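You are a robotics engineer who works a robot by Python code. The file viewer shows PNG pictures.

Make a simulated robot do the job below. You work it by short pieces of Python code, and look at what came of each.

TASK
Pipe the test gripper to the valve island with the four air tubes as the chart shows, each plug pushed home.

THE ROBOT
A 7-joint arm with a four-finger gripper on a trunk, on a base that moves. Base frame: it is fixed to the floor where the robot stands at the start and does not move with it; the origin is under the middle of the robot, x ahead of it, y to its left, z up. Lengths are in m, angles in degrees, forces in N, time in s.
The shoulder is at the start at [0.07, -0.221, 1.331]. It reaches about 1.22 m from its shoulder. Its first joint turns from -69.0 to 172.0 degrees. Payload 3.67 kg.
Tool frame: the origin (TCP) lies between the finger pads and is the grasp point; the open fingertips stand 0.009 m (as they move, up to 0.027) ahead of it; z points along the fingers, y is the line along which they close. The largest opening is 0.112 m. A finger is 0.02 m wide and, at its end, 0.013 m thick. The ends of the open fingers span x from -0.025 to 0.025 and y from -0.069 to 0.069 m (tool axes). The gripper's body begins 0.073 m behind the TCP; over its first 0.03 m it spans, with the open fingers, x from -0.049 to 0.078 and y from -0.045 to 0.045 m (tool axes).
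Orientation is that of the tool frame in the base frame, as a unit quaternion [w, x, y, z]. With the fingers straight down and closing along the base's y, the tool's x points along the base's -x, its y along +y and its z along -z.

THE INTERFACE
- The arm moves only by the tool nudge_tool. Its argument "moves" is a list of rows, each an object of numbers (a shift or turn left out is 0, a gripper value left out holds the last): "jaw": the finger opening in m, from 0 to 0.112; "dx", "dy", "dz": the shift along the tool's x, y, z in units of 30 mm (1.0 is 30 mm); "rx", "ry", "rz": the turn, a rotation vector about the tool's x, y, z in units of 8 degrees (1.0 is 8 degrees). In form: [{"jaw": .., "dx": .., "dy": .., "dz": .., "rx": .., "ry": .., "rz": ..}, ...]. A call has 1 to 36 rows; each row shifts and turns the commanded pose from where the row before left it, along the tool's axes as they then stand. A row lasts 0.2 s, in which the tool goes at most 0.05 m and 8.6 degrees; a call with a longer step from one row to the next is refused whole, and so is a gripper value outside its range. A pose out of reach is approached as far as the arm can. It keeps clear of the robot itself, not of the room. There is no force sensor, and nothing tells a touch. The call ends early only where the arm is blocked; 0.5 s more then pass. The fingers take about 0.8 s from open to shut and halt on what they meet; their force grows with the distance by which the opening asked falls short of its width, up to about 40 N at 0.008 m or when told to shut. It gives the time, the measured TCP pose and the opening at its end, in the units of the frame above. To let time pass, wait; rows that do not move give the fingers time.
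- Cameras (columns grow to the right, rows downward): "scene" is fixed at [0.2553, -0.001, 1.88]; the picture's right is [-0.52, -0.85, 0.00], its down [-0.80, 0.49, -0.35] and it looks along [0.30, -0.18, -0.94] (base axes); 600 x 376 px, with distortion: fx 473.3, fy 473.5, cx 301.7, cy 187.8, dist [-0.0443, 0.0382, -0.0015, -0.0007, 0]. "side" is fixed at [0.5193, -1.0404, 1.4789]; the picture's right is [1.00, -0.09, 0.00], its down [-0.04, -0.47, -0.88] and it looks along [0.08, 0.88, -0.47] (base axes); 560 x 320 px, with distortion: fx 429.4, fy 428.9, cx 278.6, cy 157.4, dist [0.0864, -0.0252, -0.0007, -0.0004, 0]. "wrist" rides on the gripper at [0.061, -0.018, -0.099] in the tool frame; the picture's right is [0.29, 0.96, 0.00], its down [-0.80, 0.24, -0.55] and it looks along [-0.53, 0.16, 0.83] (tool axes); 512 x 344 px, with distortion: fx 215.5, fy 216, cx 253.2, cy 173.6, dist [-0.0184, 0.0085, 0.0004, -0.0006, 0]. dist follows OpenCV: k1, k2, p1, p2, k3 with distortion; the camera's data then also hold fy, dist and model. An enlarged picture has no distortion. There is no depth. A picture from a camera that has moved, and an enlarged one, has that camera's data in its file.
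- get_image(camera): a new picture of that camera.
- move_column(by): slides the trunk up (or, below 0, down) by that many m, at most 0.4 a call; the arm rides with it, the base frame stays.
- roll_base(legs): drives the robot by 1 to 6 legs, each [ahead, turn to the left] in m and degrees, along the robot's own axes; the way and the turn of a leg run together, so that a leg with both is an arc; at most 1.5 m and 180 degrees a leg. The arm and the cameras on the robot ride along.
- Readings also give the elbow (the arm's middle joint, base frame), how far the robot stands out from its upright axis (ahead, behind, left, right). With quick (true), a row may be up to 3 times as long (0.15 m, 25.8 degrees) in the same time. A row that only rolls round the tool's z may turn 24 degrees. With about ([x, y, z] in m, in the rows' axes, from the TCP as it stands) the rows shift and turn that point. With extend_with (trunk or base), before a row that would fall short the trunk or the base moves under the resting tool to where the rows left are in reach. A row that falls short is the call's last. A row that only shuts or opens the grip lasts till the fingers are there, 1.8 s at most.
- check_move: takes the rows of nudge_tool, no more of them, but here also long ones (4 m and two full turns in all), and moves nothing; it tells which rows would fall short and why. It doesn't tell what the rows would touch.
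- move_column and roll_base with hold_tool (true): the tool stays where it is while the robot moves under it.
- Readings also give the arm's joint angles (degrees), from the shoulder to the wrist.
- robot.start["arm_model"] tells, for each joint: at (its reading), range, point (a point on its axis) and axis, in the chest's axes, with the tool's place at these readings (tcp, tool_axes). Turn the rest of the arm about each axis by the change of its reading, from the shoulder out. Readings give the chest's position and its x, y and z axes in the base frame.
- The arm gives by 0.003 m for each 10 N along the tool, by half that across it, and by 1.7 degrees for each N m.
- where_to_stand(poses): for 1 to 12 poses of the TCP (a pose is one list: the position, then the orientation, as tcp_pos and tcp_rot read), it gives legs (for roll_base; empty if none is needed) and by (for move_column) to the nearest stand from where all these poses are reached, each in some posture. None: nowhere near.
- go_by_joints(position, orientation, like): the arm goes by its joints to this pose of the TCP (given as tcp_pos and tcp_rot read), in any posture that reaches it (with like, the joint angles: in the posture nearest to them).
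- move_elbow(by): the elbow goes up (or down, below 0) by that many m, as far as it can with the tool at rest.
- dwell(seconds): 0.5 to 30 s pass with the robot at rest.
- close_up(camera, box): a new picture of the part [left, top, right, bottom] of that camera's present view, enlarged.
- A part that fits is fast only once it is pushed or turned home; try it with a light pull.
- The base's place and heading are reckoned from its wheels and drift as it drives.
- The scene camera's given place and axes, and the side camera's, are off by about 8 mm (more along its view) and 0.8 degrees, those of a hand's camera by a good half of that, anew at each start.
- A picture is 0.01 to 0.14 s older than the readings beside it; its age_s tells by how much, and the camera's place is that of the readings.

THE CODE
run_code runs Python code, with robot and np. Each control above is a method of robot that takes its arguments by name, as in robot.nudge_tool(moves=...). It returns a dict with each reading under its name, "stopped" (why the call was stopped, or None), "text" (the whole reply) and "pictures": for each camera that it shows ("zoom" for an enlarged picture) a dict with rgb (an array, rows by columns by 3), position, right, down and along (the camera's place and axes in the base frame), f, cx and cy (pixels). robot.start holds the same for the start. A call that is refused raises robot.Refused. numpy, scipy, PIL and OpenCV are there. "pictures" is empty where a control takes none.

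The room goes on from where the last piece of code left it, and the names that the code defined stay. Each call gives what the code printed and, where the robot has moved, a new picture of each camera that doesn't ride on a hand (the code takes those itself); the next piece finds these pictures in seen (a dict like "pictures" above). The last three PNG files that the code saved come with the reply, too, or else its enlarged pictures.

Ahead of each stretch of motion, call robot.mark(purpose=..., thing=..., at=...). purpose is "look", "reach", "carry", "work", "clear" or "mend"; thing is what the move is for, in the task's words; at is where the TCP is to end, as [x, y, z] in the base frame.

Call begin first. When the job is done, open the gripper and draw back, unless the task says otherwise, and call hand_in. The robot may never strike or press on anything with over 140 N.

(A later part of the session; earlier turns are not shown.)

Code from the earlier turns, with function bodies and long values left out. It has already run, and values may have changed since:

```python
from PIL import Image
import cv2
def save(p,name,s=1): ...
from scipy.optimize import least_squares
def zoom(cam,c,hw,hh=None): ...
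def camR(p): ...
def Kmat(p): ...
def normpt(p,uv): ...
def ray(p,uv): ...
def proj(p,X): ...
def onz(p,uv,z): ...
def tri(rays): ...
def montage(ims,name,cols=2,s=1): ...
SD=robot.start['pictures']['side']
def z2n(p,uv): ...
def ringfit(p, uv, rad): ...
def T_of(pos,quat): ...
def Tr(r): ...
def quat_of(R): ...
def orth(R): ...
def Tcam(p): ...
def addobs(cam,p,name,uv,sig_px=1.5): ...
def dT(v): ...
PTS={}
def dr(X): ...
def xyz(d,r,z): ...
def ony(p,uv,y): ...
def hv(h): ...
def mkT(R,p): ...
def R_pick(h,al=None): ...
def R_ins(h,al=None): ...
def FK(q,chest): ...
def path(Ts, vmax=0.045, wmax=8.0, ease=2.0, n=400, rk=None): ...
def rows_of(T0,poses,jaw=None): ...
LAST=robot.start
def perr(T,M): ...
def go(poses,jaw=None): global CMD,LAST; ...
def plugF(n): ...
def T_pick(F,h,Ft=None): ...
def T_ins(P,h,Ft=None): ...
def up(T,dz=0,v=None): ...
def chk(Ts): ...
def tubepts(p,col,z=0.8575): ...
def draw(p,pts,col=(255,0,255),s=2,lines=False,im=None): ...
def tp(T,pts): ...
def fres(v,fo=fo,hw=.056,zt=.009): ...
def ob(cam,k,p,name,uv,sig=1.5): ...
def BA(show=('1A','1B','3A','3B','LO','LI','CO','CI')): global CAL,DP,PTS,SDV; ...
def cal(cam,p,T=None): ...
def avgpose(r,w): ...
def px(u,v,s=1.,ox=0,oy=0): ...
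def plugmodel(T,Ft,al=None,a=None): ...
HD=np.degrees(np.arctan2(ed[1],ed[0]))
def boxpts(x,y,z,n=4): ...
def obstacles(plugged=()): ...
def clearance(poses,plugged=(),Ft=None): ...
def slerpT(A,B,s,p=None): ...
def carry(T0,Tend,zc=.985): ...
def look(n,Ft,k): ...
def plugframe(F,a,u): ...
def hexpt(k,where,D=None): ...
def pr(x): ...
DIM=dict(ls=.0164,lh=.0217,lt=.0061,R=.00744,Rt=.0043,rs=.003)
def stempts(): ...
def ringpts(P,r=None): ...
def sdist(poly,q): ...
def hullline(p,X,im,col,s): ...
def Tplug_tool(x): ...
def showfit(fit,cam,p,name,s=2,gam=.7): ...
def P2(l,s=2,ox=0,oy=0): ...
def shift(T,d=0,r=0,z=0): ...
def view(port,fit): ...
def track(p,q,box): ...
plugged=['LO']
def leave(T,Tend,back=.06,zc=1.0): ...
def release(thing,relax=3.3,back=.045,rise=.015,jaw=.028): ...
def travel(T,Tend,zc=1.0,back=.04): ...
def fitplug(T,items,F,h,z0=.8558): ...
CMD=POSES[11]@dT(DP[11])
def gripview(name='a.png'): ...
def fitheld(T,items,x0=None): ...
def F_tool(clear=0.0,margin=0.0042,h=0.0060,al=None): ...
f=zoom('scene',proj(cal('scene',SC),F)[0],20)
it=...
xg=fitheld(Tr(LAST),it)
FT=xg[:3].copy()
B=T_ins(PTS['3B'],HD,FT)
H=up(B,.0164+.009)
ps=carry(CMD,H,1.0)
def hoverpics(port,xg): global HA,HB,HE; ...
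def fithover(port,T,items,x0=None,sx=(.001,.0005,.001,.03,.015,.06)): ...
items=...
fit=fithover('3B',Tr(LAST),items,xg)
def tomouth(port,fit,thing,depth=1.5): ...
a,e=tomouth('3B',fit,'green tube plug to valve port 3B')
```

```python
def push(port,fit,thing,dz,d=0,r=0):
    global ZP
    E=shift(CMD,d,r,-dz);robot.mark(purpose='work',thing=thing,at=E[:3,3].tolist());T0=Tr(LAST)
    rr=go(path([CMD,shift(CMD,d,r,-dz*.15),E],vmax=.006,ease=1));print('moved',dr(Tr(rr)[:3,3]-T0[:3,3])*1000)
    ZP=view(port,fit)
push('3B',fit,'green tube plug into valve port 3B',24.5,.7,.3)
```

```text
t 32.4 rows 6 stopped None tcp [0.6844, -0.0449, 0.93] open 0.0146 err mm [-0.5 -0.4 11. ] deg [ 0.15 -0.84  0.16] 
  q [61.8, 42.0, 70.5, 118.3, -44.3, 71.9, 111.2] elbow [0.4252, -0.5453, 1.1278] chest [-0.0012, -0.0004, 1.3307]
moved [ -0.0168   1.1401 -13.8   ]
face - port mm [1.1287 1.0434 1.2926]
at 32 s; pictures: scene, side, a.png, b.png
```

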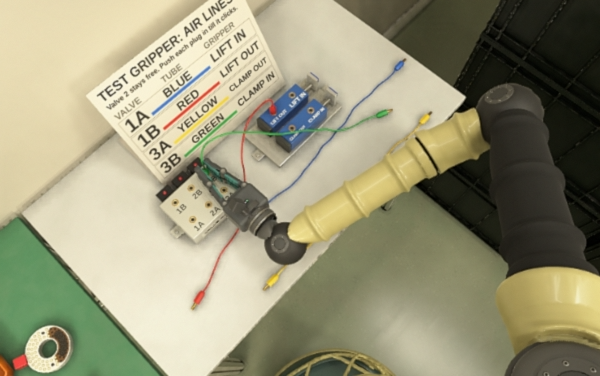

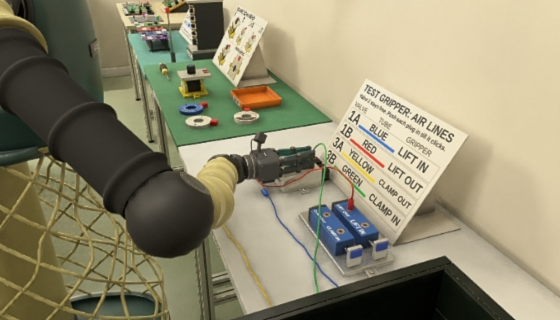

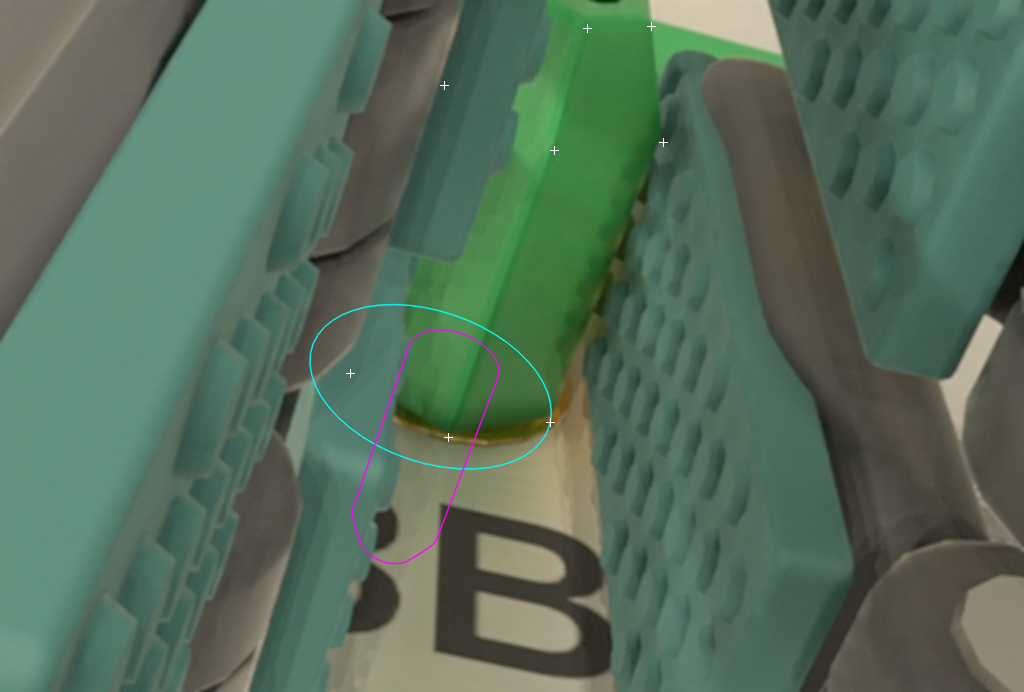

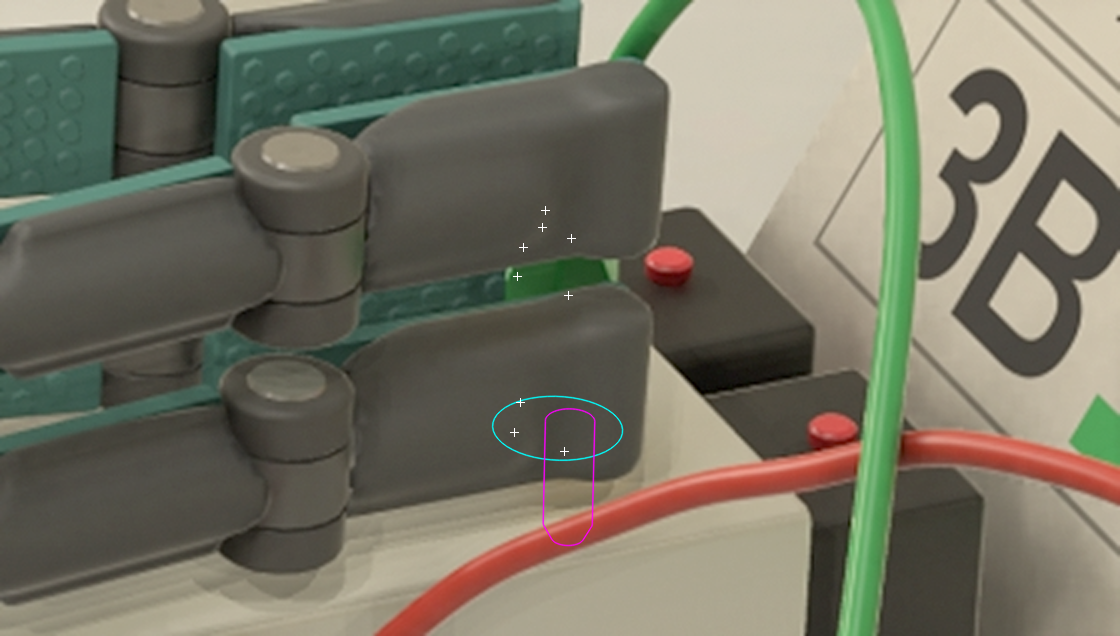

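```python
def pull(port,fit,thing,dz):
    global ZQ
    E=shift(CMD,0,0,dz);robot.mark(purpose='work',thing=thing,at=E[:3,3].tolist());T0=Tr(LAST)
    rr=go(path([CMD,E],vmax=.008,ease=1));print('moved',dr(Tr(rr)[:3,3]-T0[:3,3])*1000)
    ZQ=view(port,fit)
    print('px shift wrist (6 px = 1 mm)',track(ZP[0],ZQ[0],(215,235,300,320)))
pull('3B',fit,'green tube plug in 3B, light pull',14)
```

```text
t 33.5 rows 3 stopped None tcp [0.685, -0.0443, 0.9321] open 0.0146 err mm [ 0.1  0.2 -0.9] deg [-0.06  0.68  0.33] 
  q [62.6, 42.5, 70.6, 119.4, -42.2, 71.4, 110.5] elbow [0.4261, -0.5484, 1.1313] chest [0.0007, 0.0005, 1.3297]
moved [ 0.7429 -0.4101  2.1   ]
face - port mm [1.0722 0.4537 2.7863]
px shift wrist (6 px = 1 mm) (array([-5.991, 14.653], dtype=float32), 0.97)
at 33 s; pictures: scene, side, a.png, b.png
```

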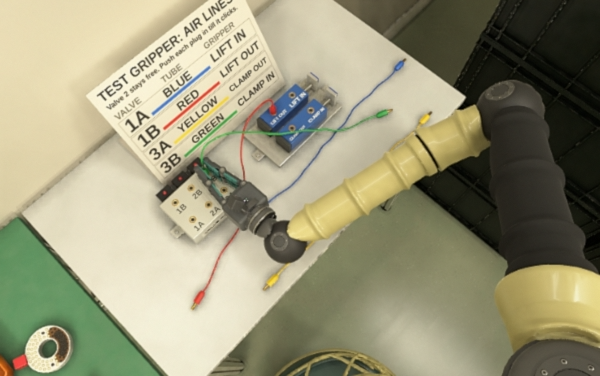

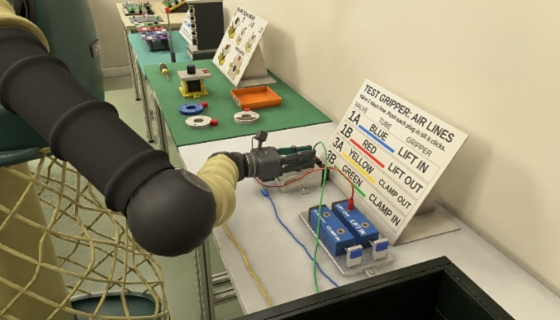

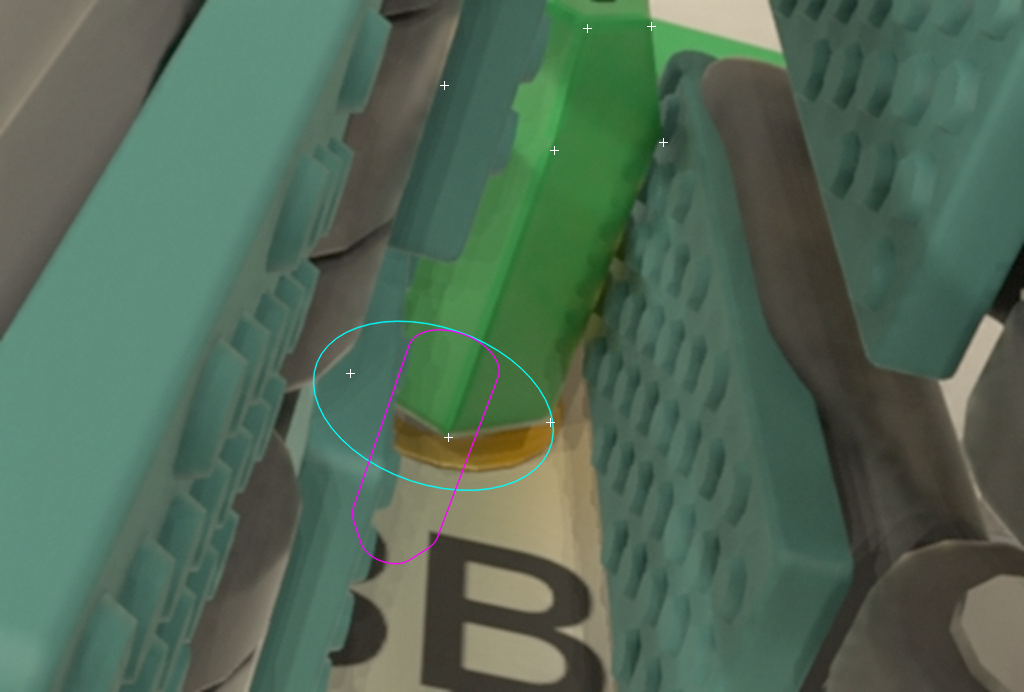

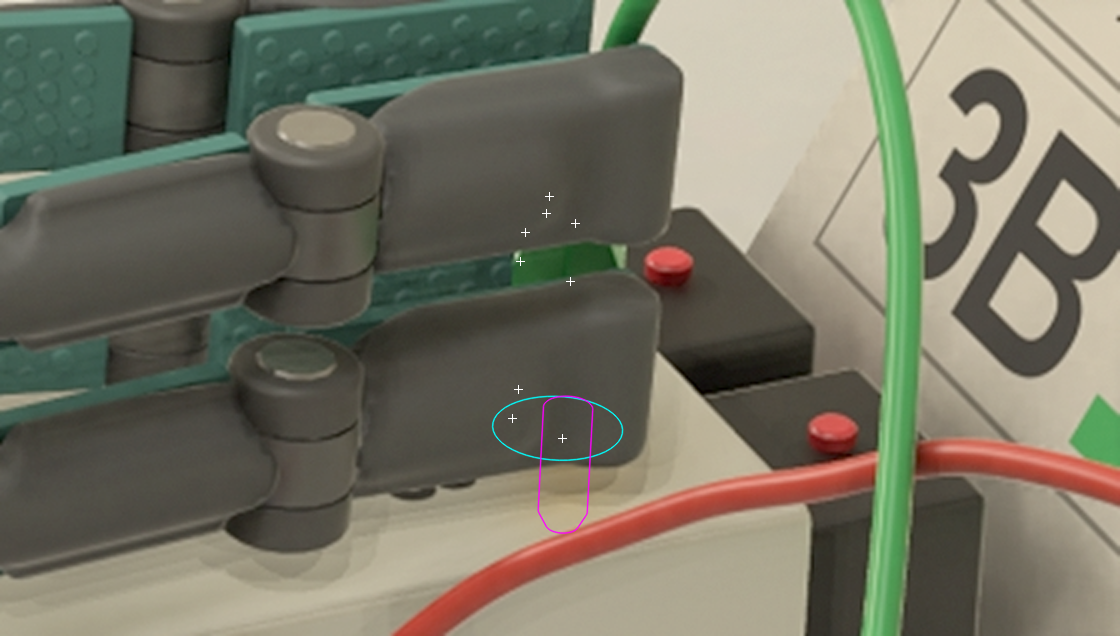

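```python
pull('3B',fit,'green tube plug in 3B, light pull',4)
```

```text
t 34.1 rows 2 stopped None tcp [0.6849, -0.0432, 0.9393] open 0.0146 err mm [0.  1.3 2.3] deg [0.06 0.37 0.25] 
  q [62.9, 42.6, 70.7, 119.8, -42.2, 71.5, 110.3] elbow [0.4247, -0.5502, 1.1342] chest [0.0024, -0.0011, 1.3293]
moved [ 0.209  -1.0846  7.2   ]
face - port mm [ 1.4564 -0.6167 10.1162]
Traceback (most recent call last):
  File "code46", line 1, in <module>
    pull('3B',fit,'green tube plug in 3B, light pull',4)
    ~~~~^^^^^^^^^^^^^^^^^^^^^^^^^^^^^^^^^^^^^^^^^^^^^^^^
  File "code45", line 6, in pull
    print('px shift wrist (6 px = 1 mm)',track(ZP[0],ZQ[0],(215,235,300,320)))
                                         ~~~~~^^^^^^^^^^^^^^^^^^^^^^^^^^^^^^^
  File "code27", line 9, in track
    return np.array([x-x0+sub(*m[y,x-1:x+2]),y-y0+sub(*m[y-1:y+2,x])]),round(v,2)
                                                  ~~~^^^^^^^^^^^^^^^
TypeError: track.<locals>.<lambda>() missing 1 required positional argument: 'c'
at 34 s; pictures: scene, side, a.png, b.png
```

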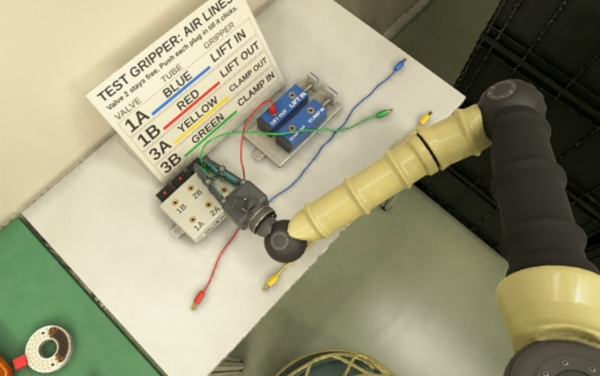

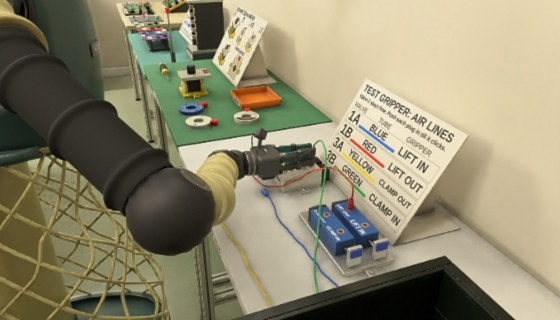

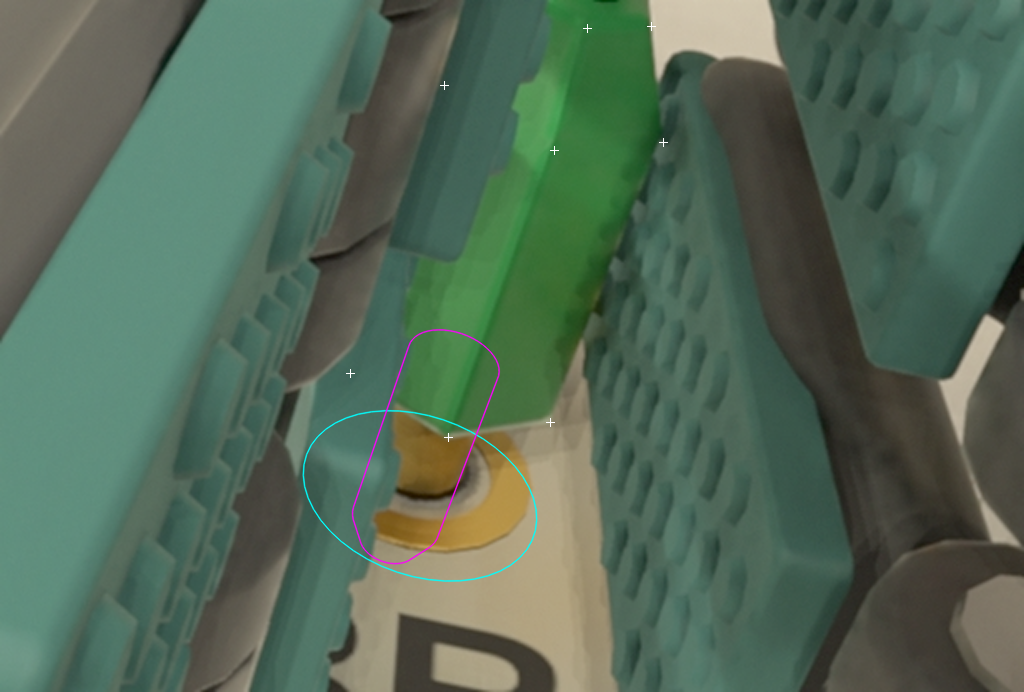

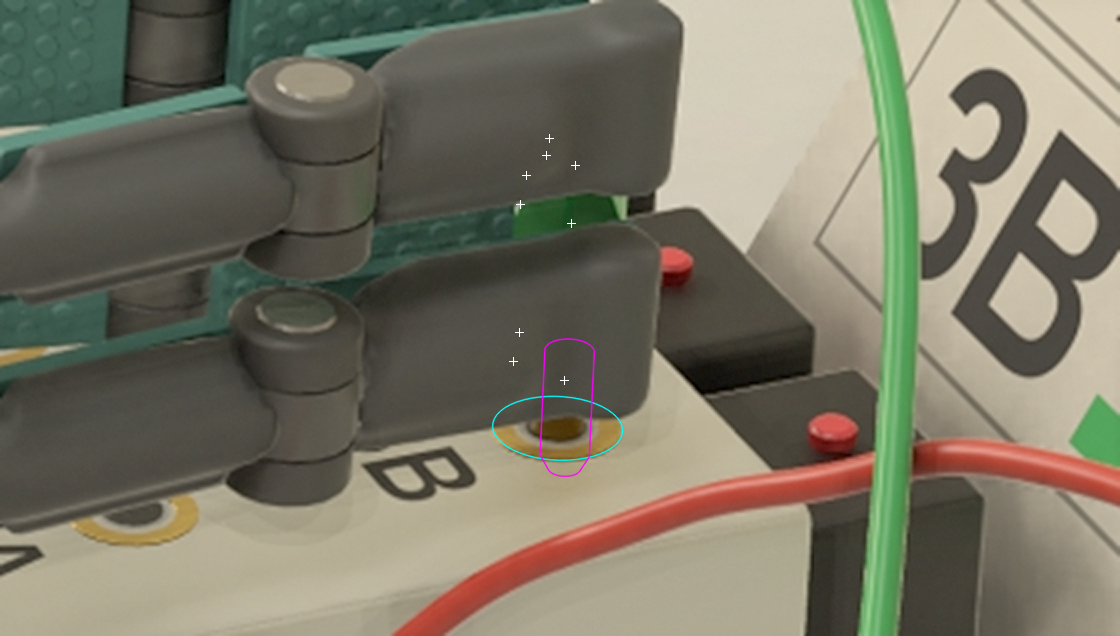

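```python
def track(p,q,box):
    x0,y0,x1,y1=box;t=cv2.cvtColor(p['rgb'],cv2.COLOR_RGB2GRAY)[y0:y1,x0:x1];g=cv2.cvtColor(q['rgb'],cv2.COLOR_RGB2GRAY)
    m=cv2.matchTemplate(g,t,cv2.TM_CCOEFF_NORMED);_,v,_,(x,y)=cv2.minMaxLoc(m)
    sub=lambda a:(a[0]-a[2])/(2*(a[0]-2*a[1]+a[2])) if len(a)==3 else 0
    return np.array([x-x0+sub(m[y,max(0,x-1):x+2]),y-y0+sub(m[max(0,y-1):y+2,x])]),round(v,2)
E=shift(CMD,0,0,12.5)
robot.mark(purpose='work',thing='green tube plug: lift clear of 3B',at=E[:3,3].tolist())
r=go(path([CMD,E],vmax=.008,ease=1))
hoverpics('3B',fit['x'][:6])
e=zoom('side',(285,165),45);save((255*(e['rgb']/255.)**.7).astype(np.uint8),'c.png',2)
```

```text
t 35.0 rows 3 stopped None tcp [0.6846, -0.0455, 0.9517] open 0.0146 err mm [-0.3 -1.   2.2] deg [-0.05  0.03  0.25] 
  q [63.7, 43.0, 71.0, 121.0, -41.3, 71.8, 109.4] elbow [0.4251, -0.5526, 1.1389] chest [0.0023, -0.0012, 1.3292]
by readings, tip-port [0.9133 1.9935 5.282 ]
at 35 s; pictures: scene, side, a.png, b.png, c.png
```

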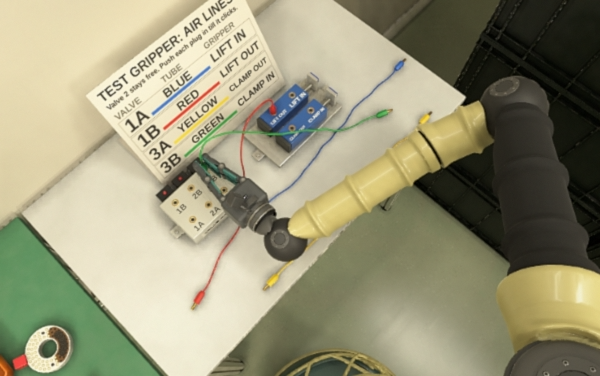

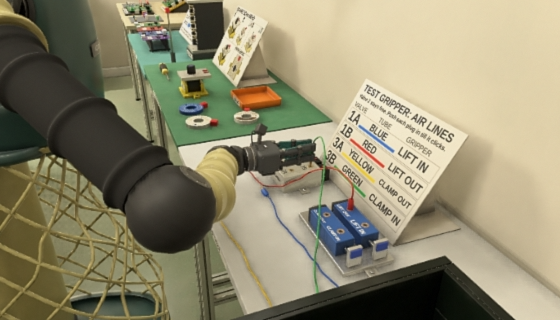

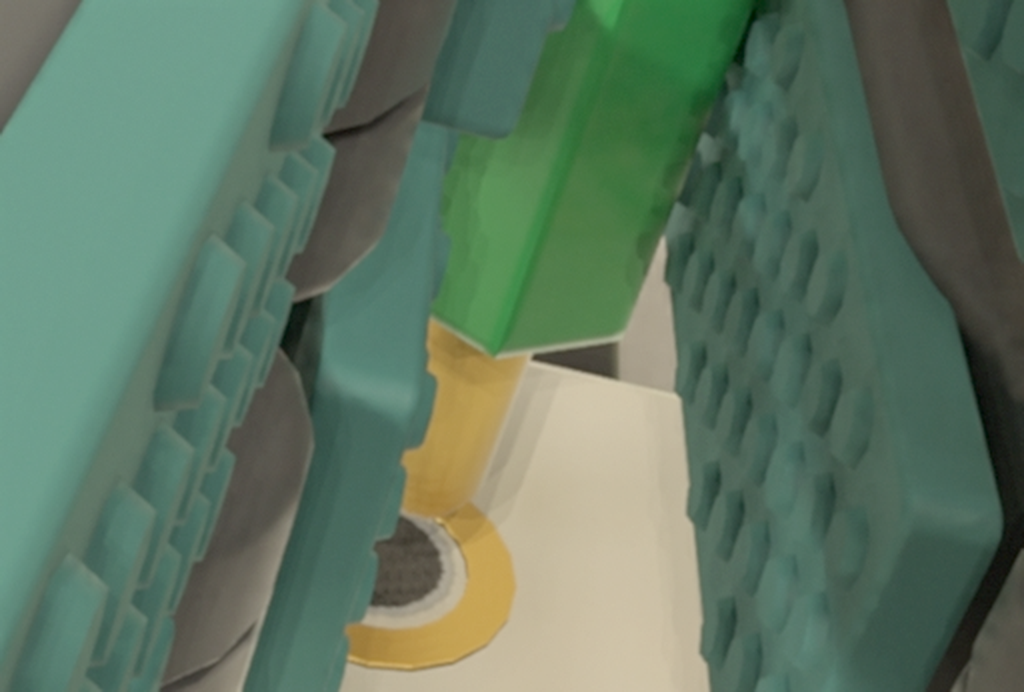

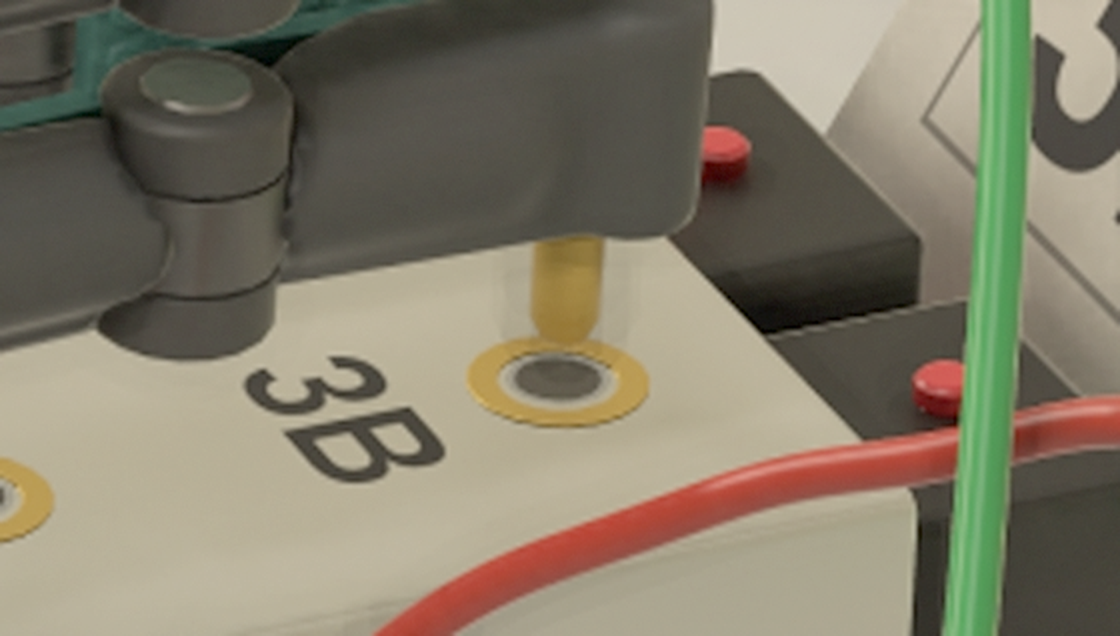

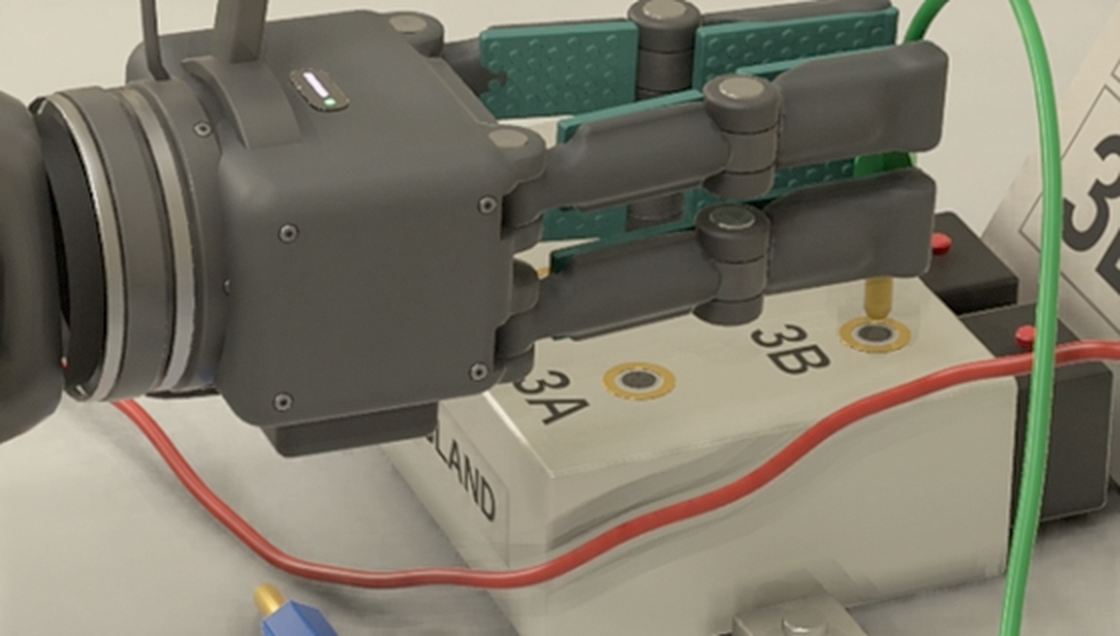

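```python
items=[('wrist',HA,'ring',P2([(473,503),(500,535),(514,575),(510,613),(487,645),(445,665),(395,669),(350,662)])),
('wrist',HA,'stem',P2([(531,356),(512,405),(482,478),(460,505),(430,514)])),
('wrist',HA,(0,'f'),P2((496,358))),('wrist',HA,(1,'f'),P2((624,337))),
('side',HE,'centre',P2((558.5,380.5))),('side',HE,'stem',P2([(533,245),(530,310),(603,243),(600,310),(565,346),(545,339),(586,339)]))]
fit=fithover('3B',Tr(LAST),items,fit['x'][:6])
q=cal('side',e);Ti=np.linalg.inv(Tr(LAST))
print('island corner',dr(onz(q,P2((552,474))[0],.8997)))
def ontool(q,uv,ax,val):
    o,d=ray(q,uv);o=tp(Ti,o)[0];d=Ti[:3,:3]@d;return o+d*(val-o[ax])/d[ax]
for nm,uv,y in [('box front',(437,437),.022),('box back',(282,456),.022),('body fr',(497,393),.044),('body back',(262,424),.044),('pin',(518,383),.036),('knuckle',(733,325),.026),('tip',(912,276),.019)]: print(nm,ontool(q,P2(uv)[0],1,y))
```

```text
F tool [-28.4681   0.0122  23.091 ] pitch,yaw,roll [ 0.1552 -0.2132  0.1511] port shift [-0.1214  0.8044  0.4744] side shift [-0.3151 -0.0614 -0.343 ]
tip-port (d,r,z) mm [0.08 0.95 5.43] +- [0.13 0.11 0.14] axis [ 0.0019 -0.003  -1.    ] res [ 0.3  0.  -0.5 -0.2  0.5  0.5  0.4  0.9  0.6  0.4 -0.6  0.2 -1.9  0.2  0.1  0.   0.6 -1.4  1.7  0.3  0.5 -0.4 -0.4  1.2  0.3  0.5  0.6 -0.4 -0.9
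 -0.2 -0.1 -0.2  0.1 -0.5  0.3 -0.2 -0.  -0.2  0.   0.   0. ]
island corner [0.5789 0.2608 0.8997]
box front [-0.0446  0.022  -0.0883]
box back [-0.0432  0.022  -0.1225]
body fr [-0.0229  0.044  -0.0848]
body back [-0.0216  0.044  -0.1354]
pin [-0.0262  0.036  -0.0768]
knuckle [-0.0263  0.026  -0.0241]
tip [-0.0253  0.019   0.0209]
at 35 s; pictures: none, as the robot has not moved
```

```python
def push(port,fit,thing,dz,d=0,r=0,hold=2):
    global ZP
    E=shift(CMD,d,r,-dz);robot.mark(purpose='work',thing=thing,at=E[:3,3].tolist());T0=Tr(LAST)
    ps=path([CMD,shift(CMD,d,r,-dz*.05),shift(CMD,d,r,-dz*.25),E],vmax=.005,ease=1.5)
    rr=go(ps+[E]*hold);print('moved',dr(Tr(rr)[:3,3]-T0[:3,3])*1000)
    ZP=view(port,fit)
push('3B',fit,'green tube plug into valve port 3B',32,-.1,-.9)
```

```text
t 37.1 rows 10 stopped None tcp [0.6848, -0.0444, 0.9302] open 0.0146 err mm [ 0.3 -0.8 12.7] deg [ 0.17 -1.    0.  ] 
  q [61.4, 42.0, 70.9, 118.3, -44.5, 71.9, 111.0] elbow [0.4241, -0.5435, 1.1269] chest [-0.0029, -0.0004, 1.3314]
moved [  0.4972  -1.0014 -21.5   ]
face - port mm [1.0845 0.1301 0.7322]
at 37 s; pictures: scene, side, a.png, b.png
```

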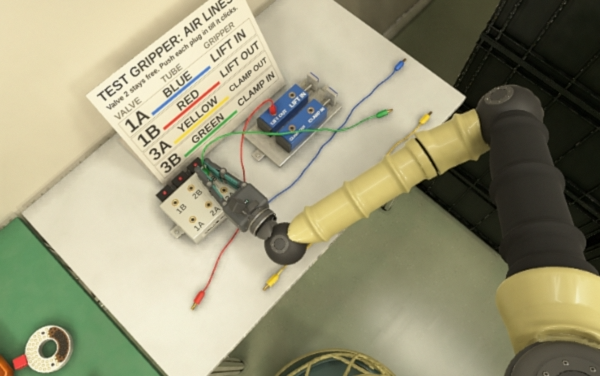

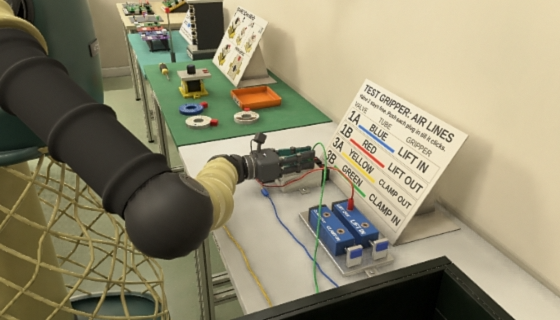

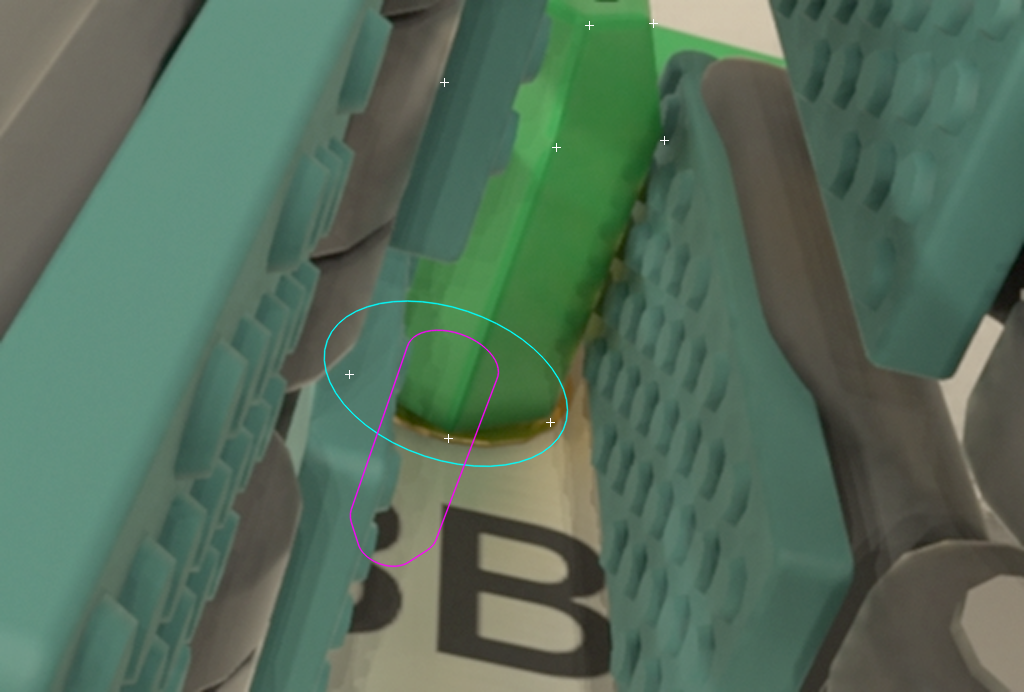

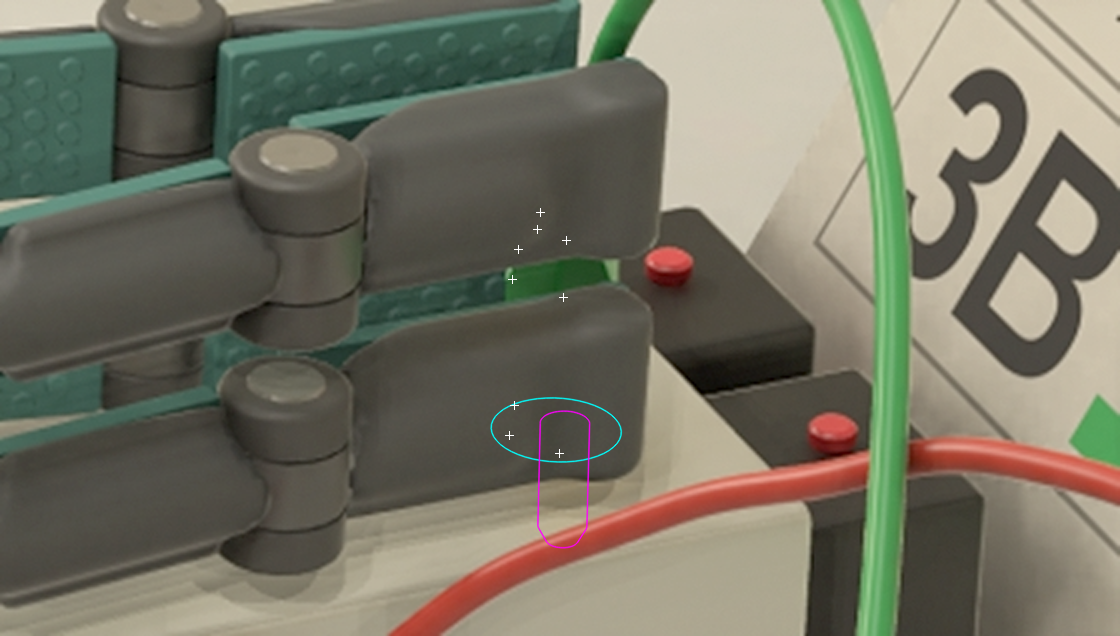

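```python
pull('3B',fit,'green tube plug in 3B, light pull',13.3)
```

```text
t 37.9 rows 3 stopped None tcp [0.6842, -0.0443, 0.9287] open 0.0146 err mm [-0.3 -0.7 -2.1] deg [-0.23  0.09  0.08] 
  q [61.9, 42.3, 70.9, 118.9, -43.1, 71.7, 110.3] elbow [0.4232, -0.5467, 1.1261] chest [0.0018, 0.0001, 1.3317]
moved [-0.5487 -0.2625 -1.5   ]
face - port mm [-0.0554 -0.1219 -1.2129]
px shift wrist (6 px = 1 mm) (array([-0.9599,  2.5981], dtype=float32), 0.99)
at 38 s; pictures: scene, side, a.png, b.png
```

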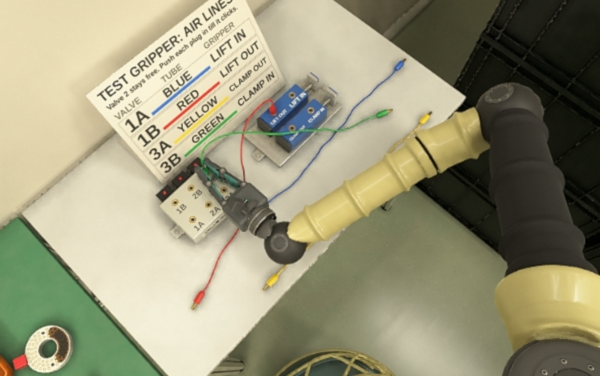

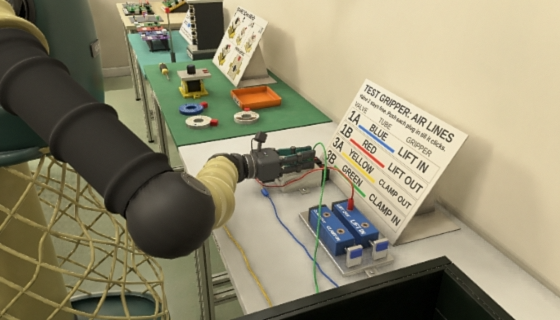

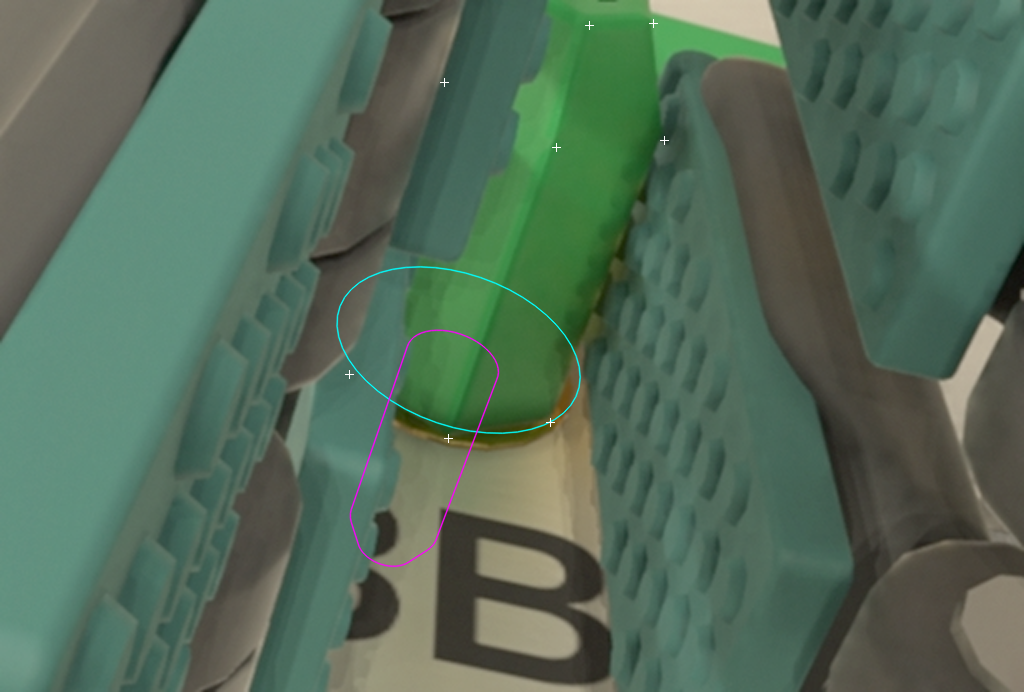

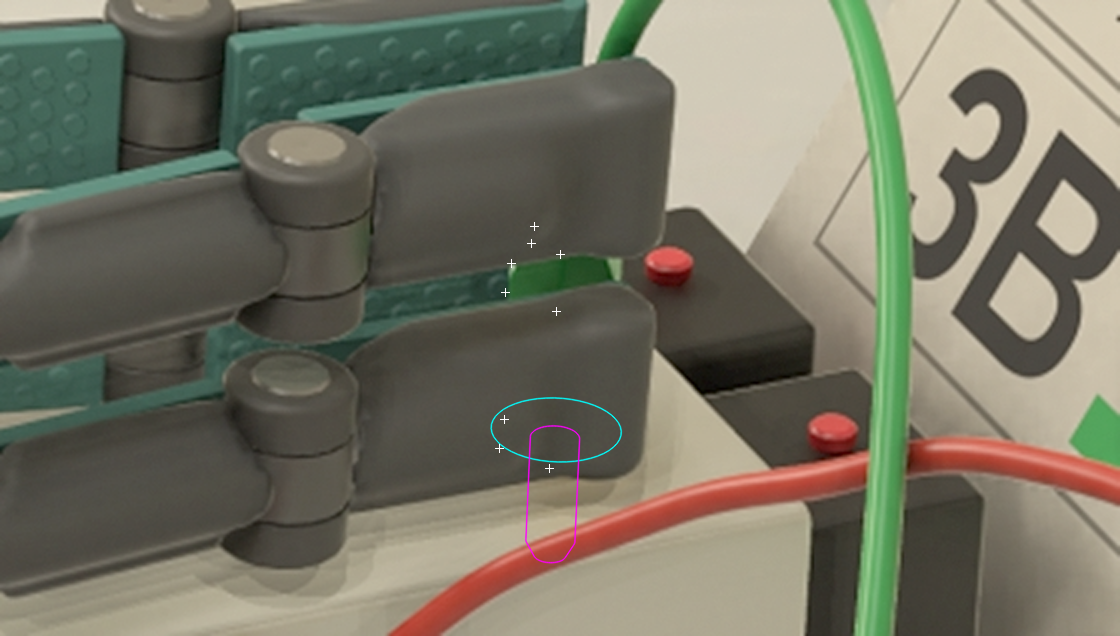

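```python
pull('3B',fit,'green tube plug in 3B, light pull',2.2)
```

```text
t 38.6 rows 1 stopped None tcp [0.6844, -0.0433, 0.9318] open 0.0146 err mm [-0.1  0.3 -1.2] deg [-0.21  0.5   0.01] 
  q [62.2, 42.4, 70.9, 119.3, -42.3, 71.5, 110.0] elbow [0.4269, -0.5443, 1.1316] chest [0.0021, 0.0001, 1.332]
moved [ 0.4695 -0.9053  3.1   ]
face - port mm [ 0.2116 -1.0694  1.7388]
px shift wrist (6 px = 1 mm) (array([-5.6821, 13.188 ], dtype=float32), 0.97)
at 39 s; pictures: scene, side, a.png, b.png
```

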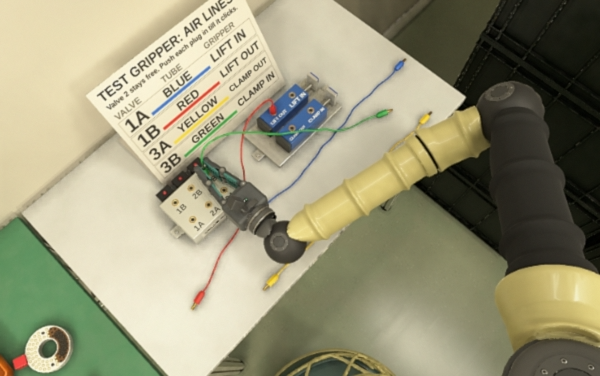

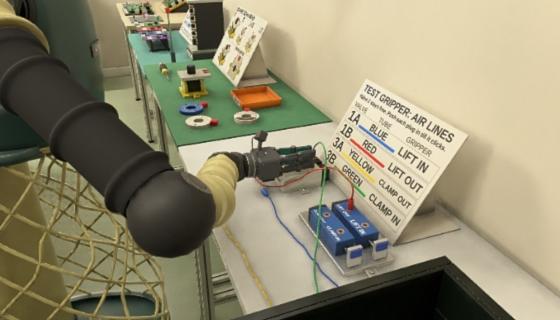

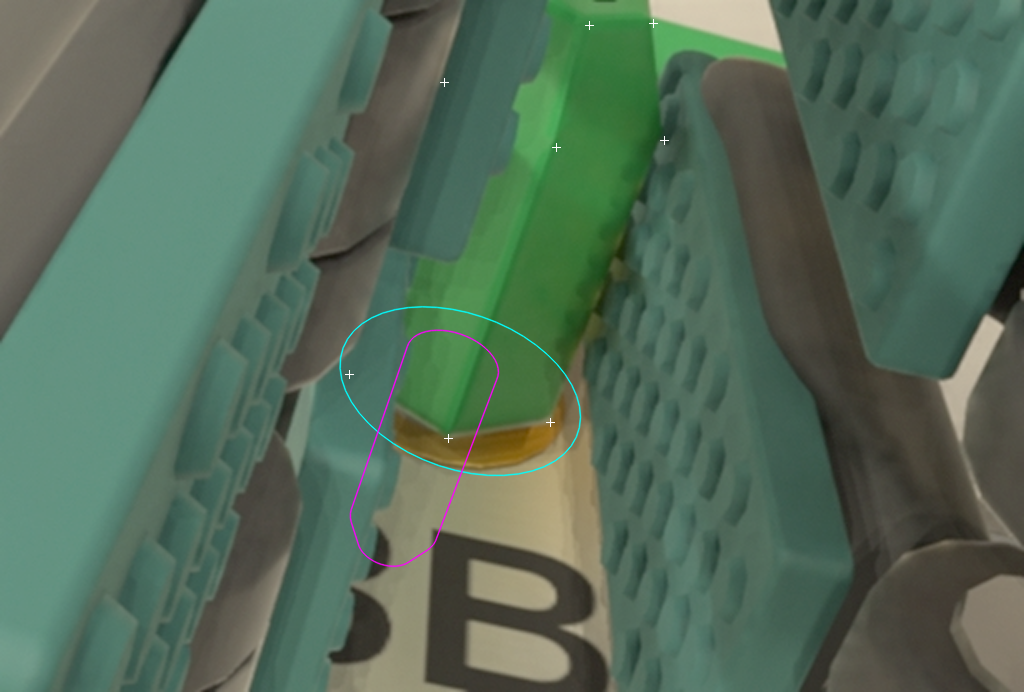

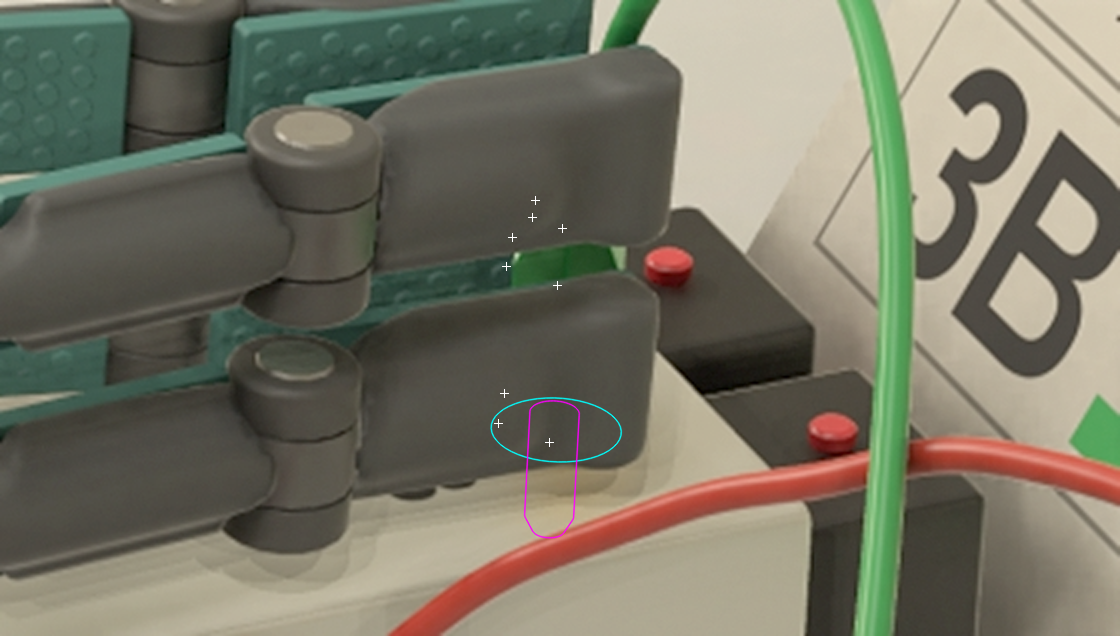

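```python
E=shift(CMD,0,0,15.5)
robot.mark(purpose='work',thing='green tube plug: lift clear of 3B',at=E[:3,3].tolist())
r=go(path([CMD,E],vmax=.008,ease=1))
hoverpics('3B',fit['x'][:6])
# how flush was it when seated?
a=ZP[0];save((255*(a['rgb']/255.)**.6).astype(np.uint8)[160:260,170:320],'c.png',7)
```

```text
t 39.4 rows 3 stopped None tcp [0.6844, -0.0426, 0.9509] open 0.0146 err mm [-0.1  1.   2.4] deg [ 0.04 -0.04  0.16] 
  q [63.3, 42.9, 71.4, 120.9, -41.4, 71.7, 109.1] elbow [0.4248, -0.5476, 1.1381] chest [0.0015, 0.0002, 1.3322]
by readings, tip-port [ 0.6448 -1.1048  5.1357]
at 39 s; pictures: scene, side, a.png, b.png, c.png
```

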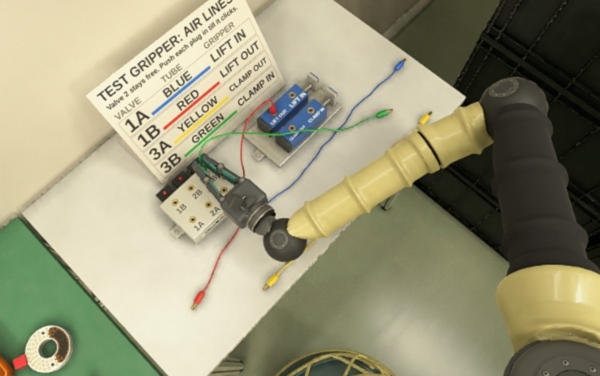

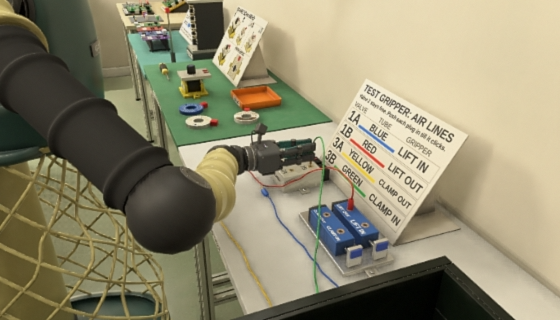

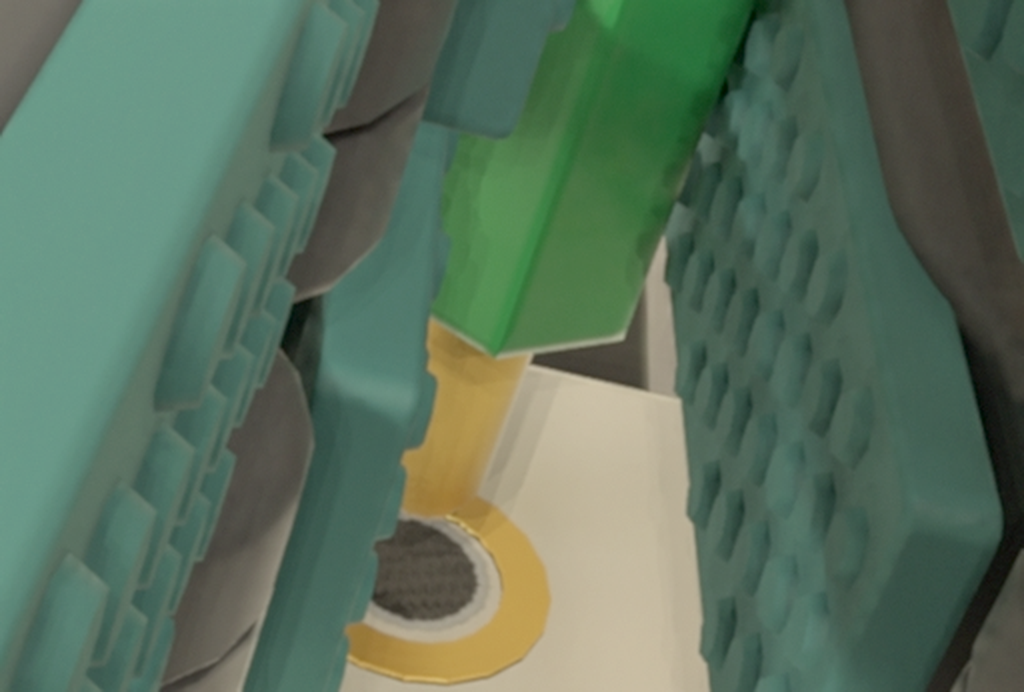

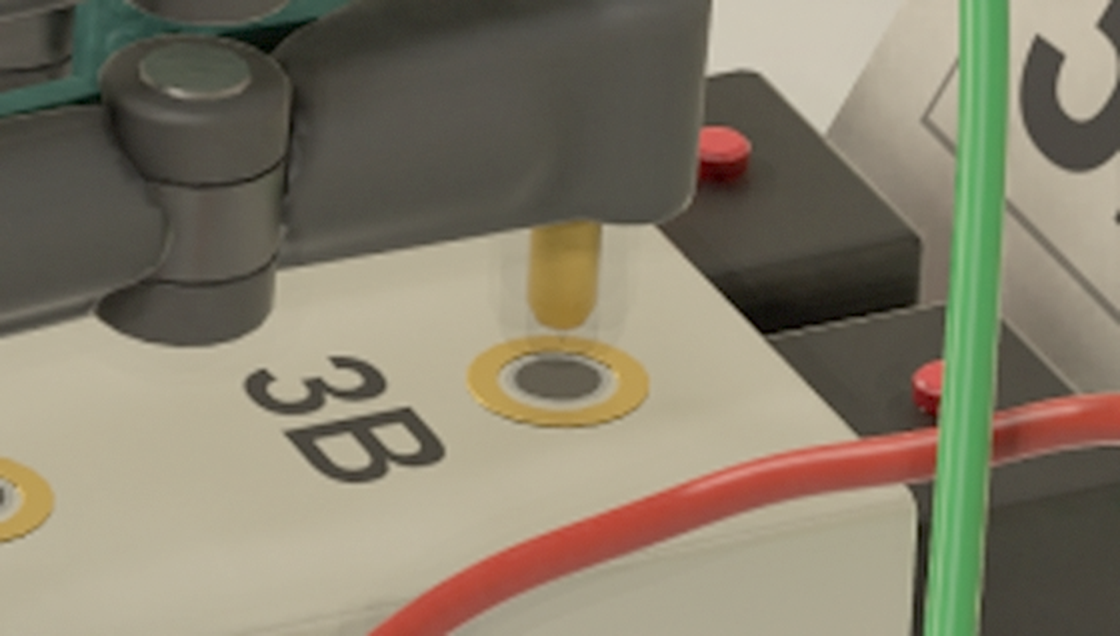

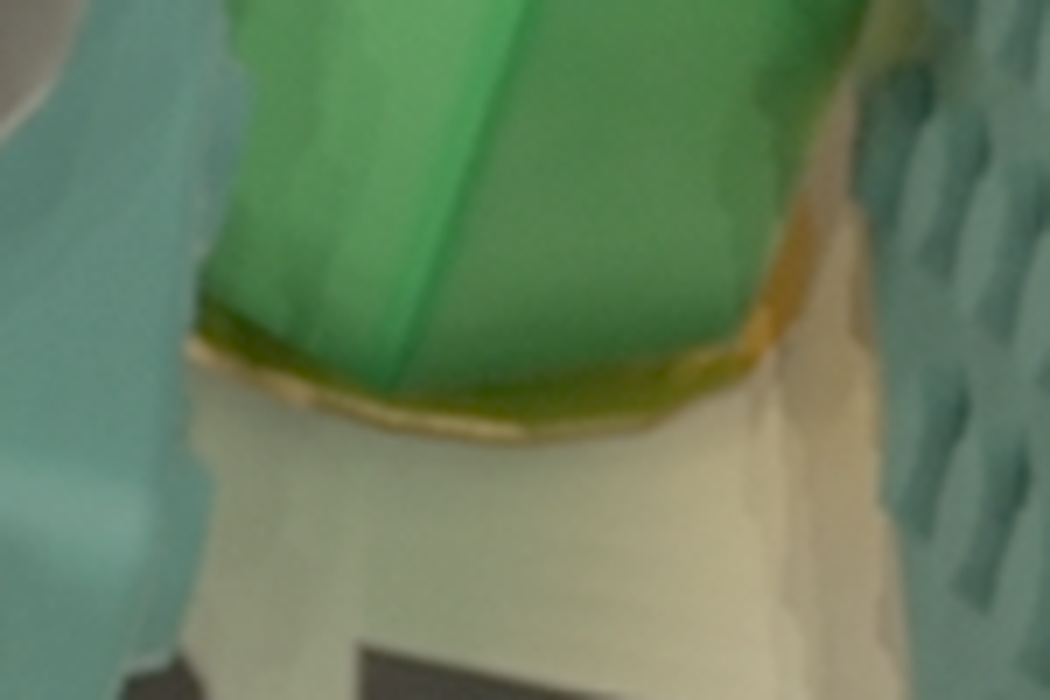

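```python
push('3B',fit,'green tube plug into valve port 3B',32,-.4,.8)
Image.open('a.png').save('c.png')
pull('3B',fit,'green tube plug in 3B, light pull',14)
```

```text
t 41.5 rows 10 stopped None tcp [0.6835, -0.0445, 0.9291] open 0.0146 err mm [-0.9 -0.  12.6] deg [ 0.32 -1.47  0.08] 
  q [61.5, 41.9, 70.5, 118.1, -45.1, 72.2, 111.5] elbow [0.4248, -0.5407, 1.1249] chest [-0.0032, -0.001, 1.33]
moved [ -1.3916   1.5759 -21.8   ]
face - port mm [ 0.0569 -0.1726 -0.1746]
t 42.3 rows 3 stopped None tcp [0.6843, -0.0441, 0.9301] open 0.0146 err mm [-0.1  0.4 -0.4] deg [-0.07  0.11  0.24] 
  q [62.3, 42.3, 70.5, 119.0, -43.1, 71.6, 110.8] elbow [0.4257, -0.5479, 1.1299] chest [0.0005, -0.001, 1.331]
moved [ 0.8795 -0.1625  1.    ]
face - port mm [ 0.1079 -0.4303  0.1958]
px shift wrist (6 px = 1 mm) (array([-1.8919,  3.6815], dtype=float32), 0.99)
at 42 s; pictures: scene, side, c.png, a.png, b.png
```

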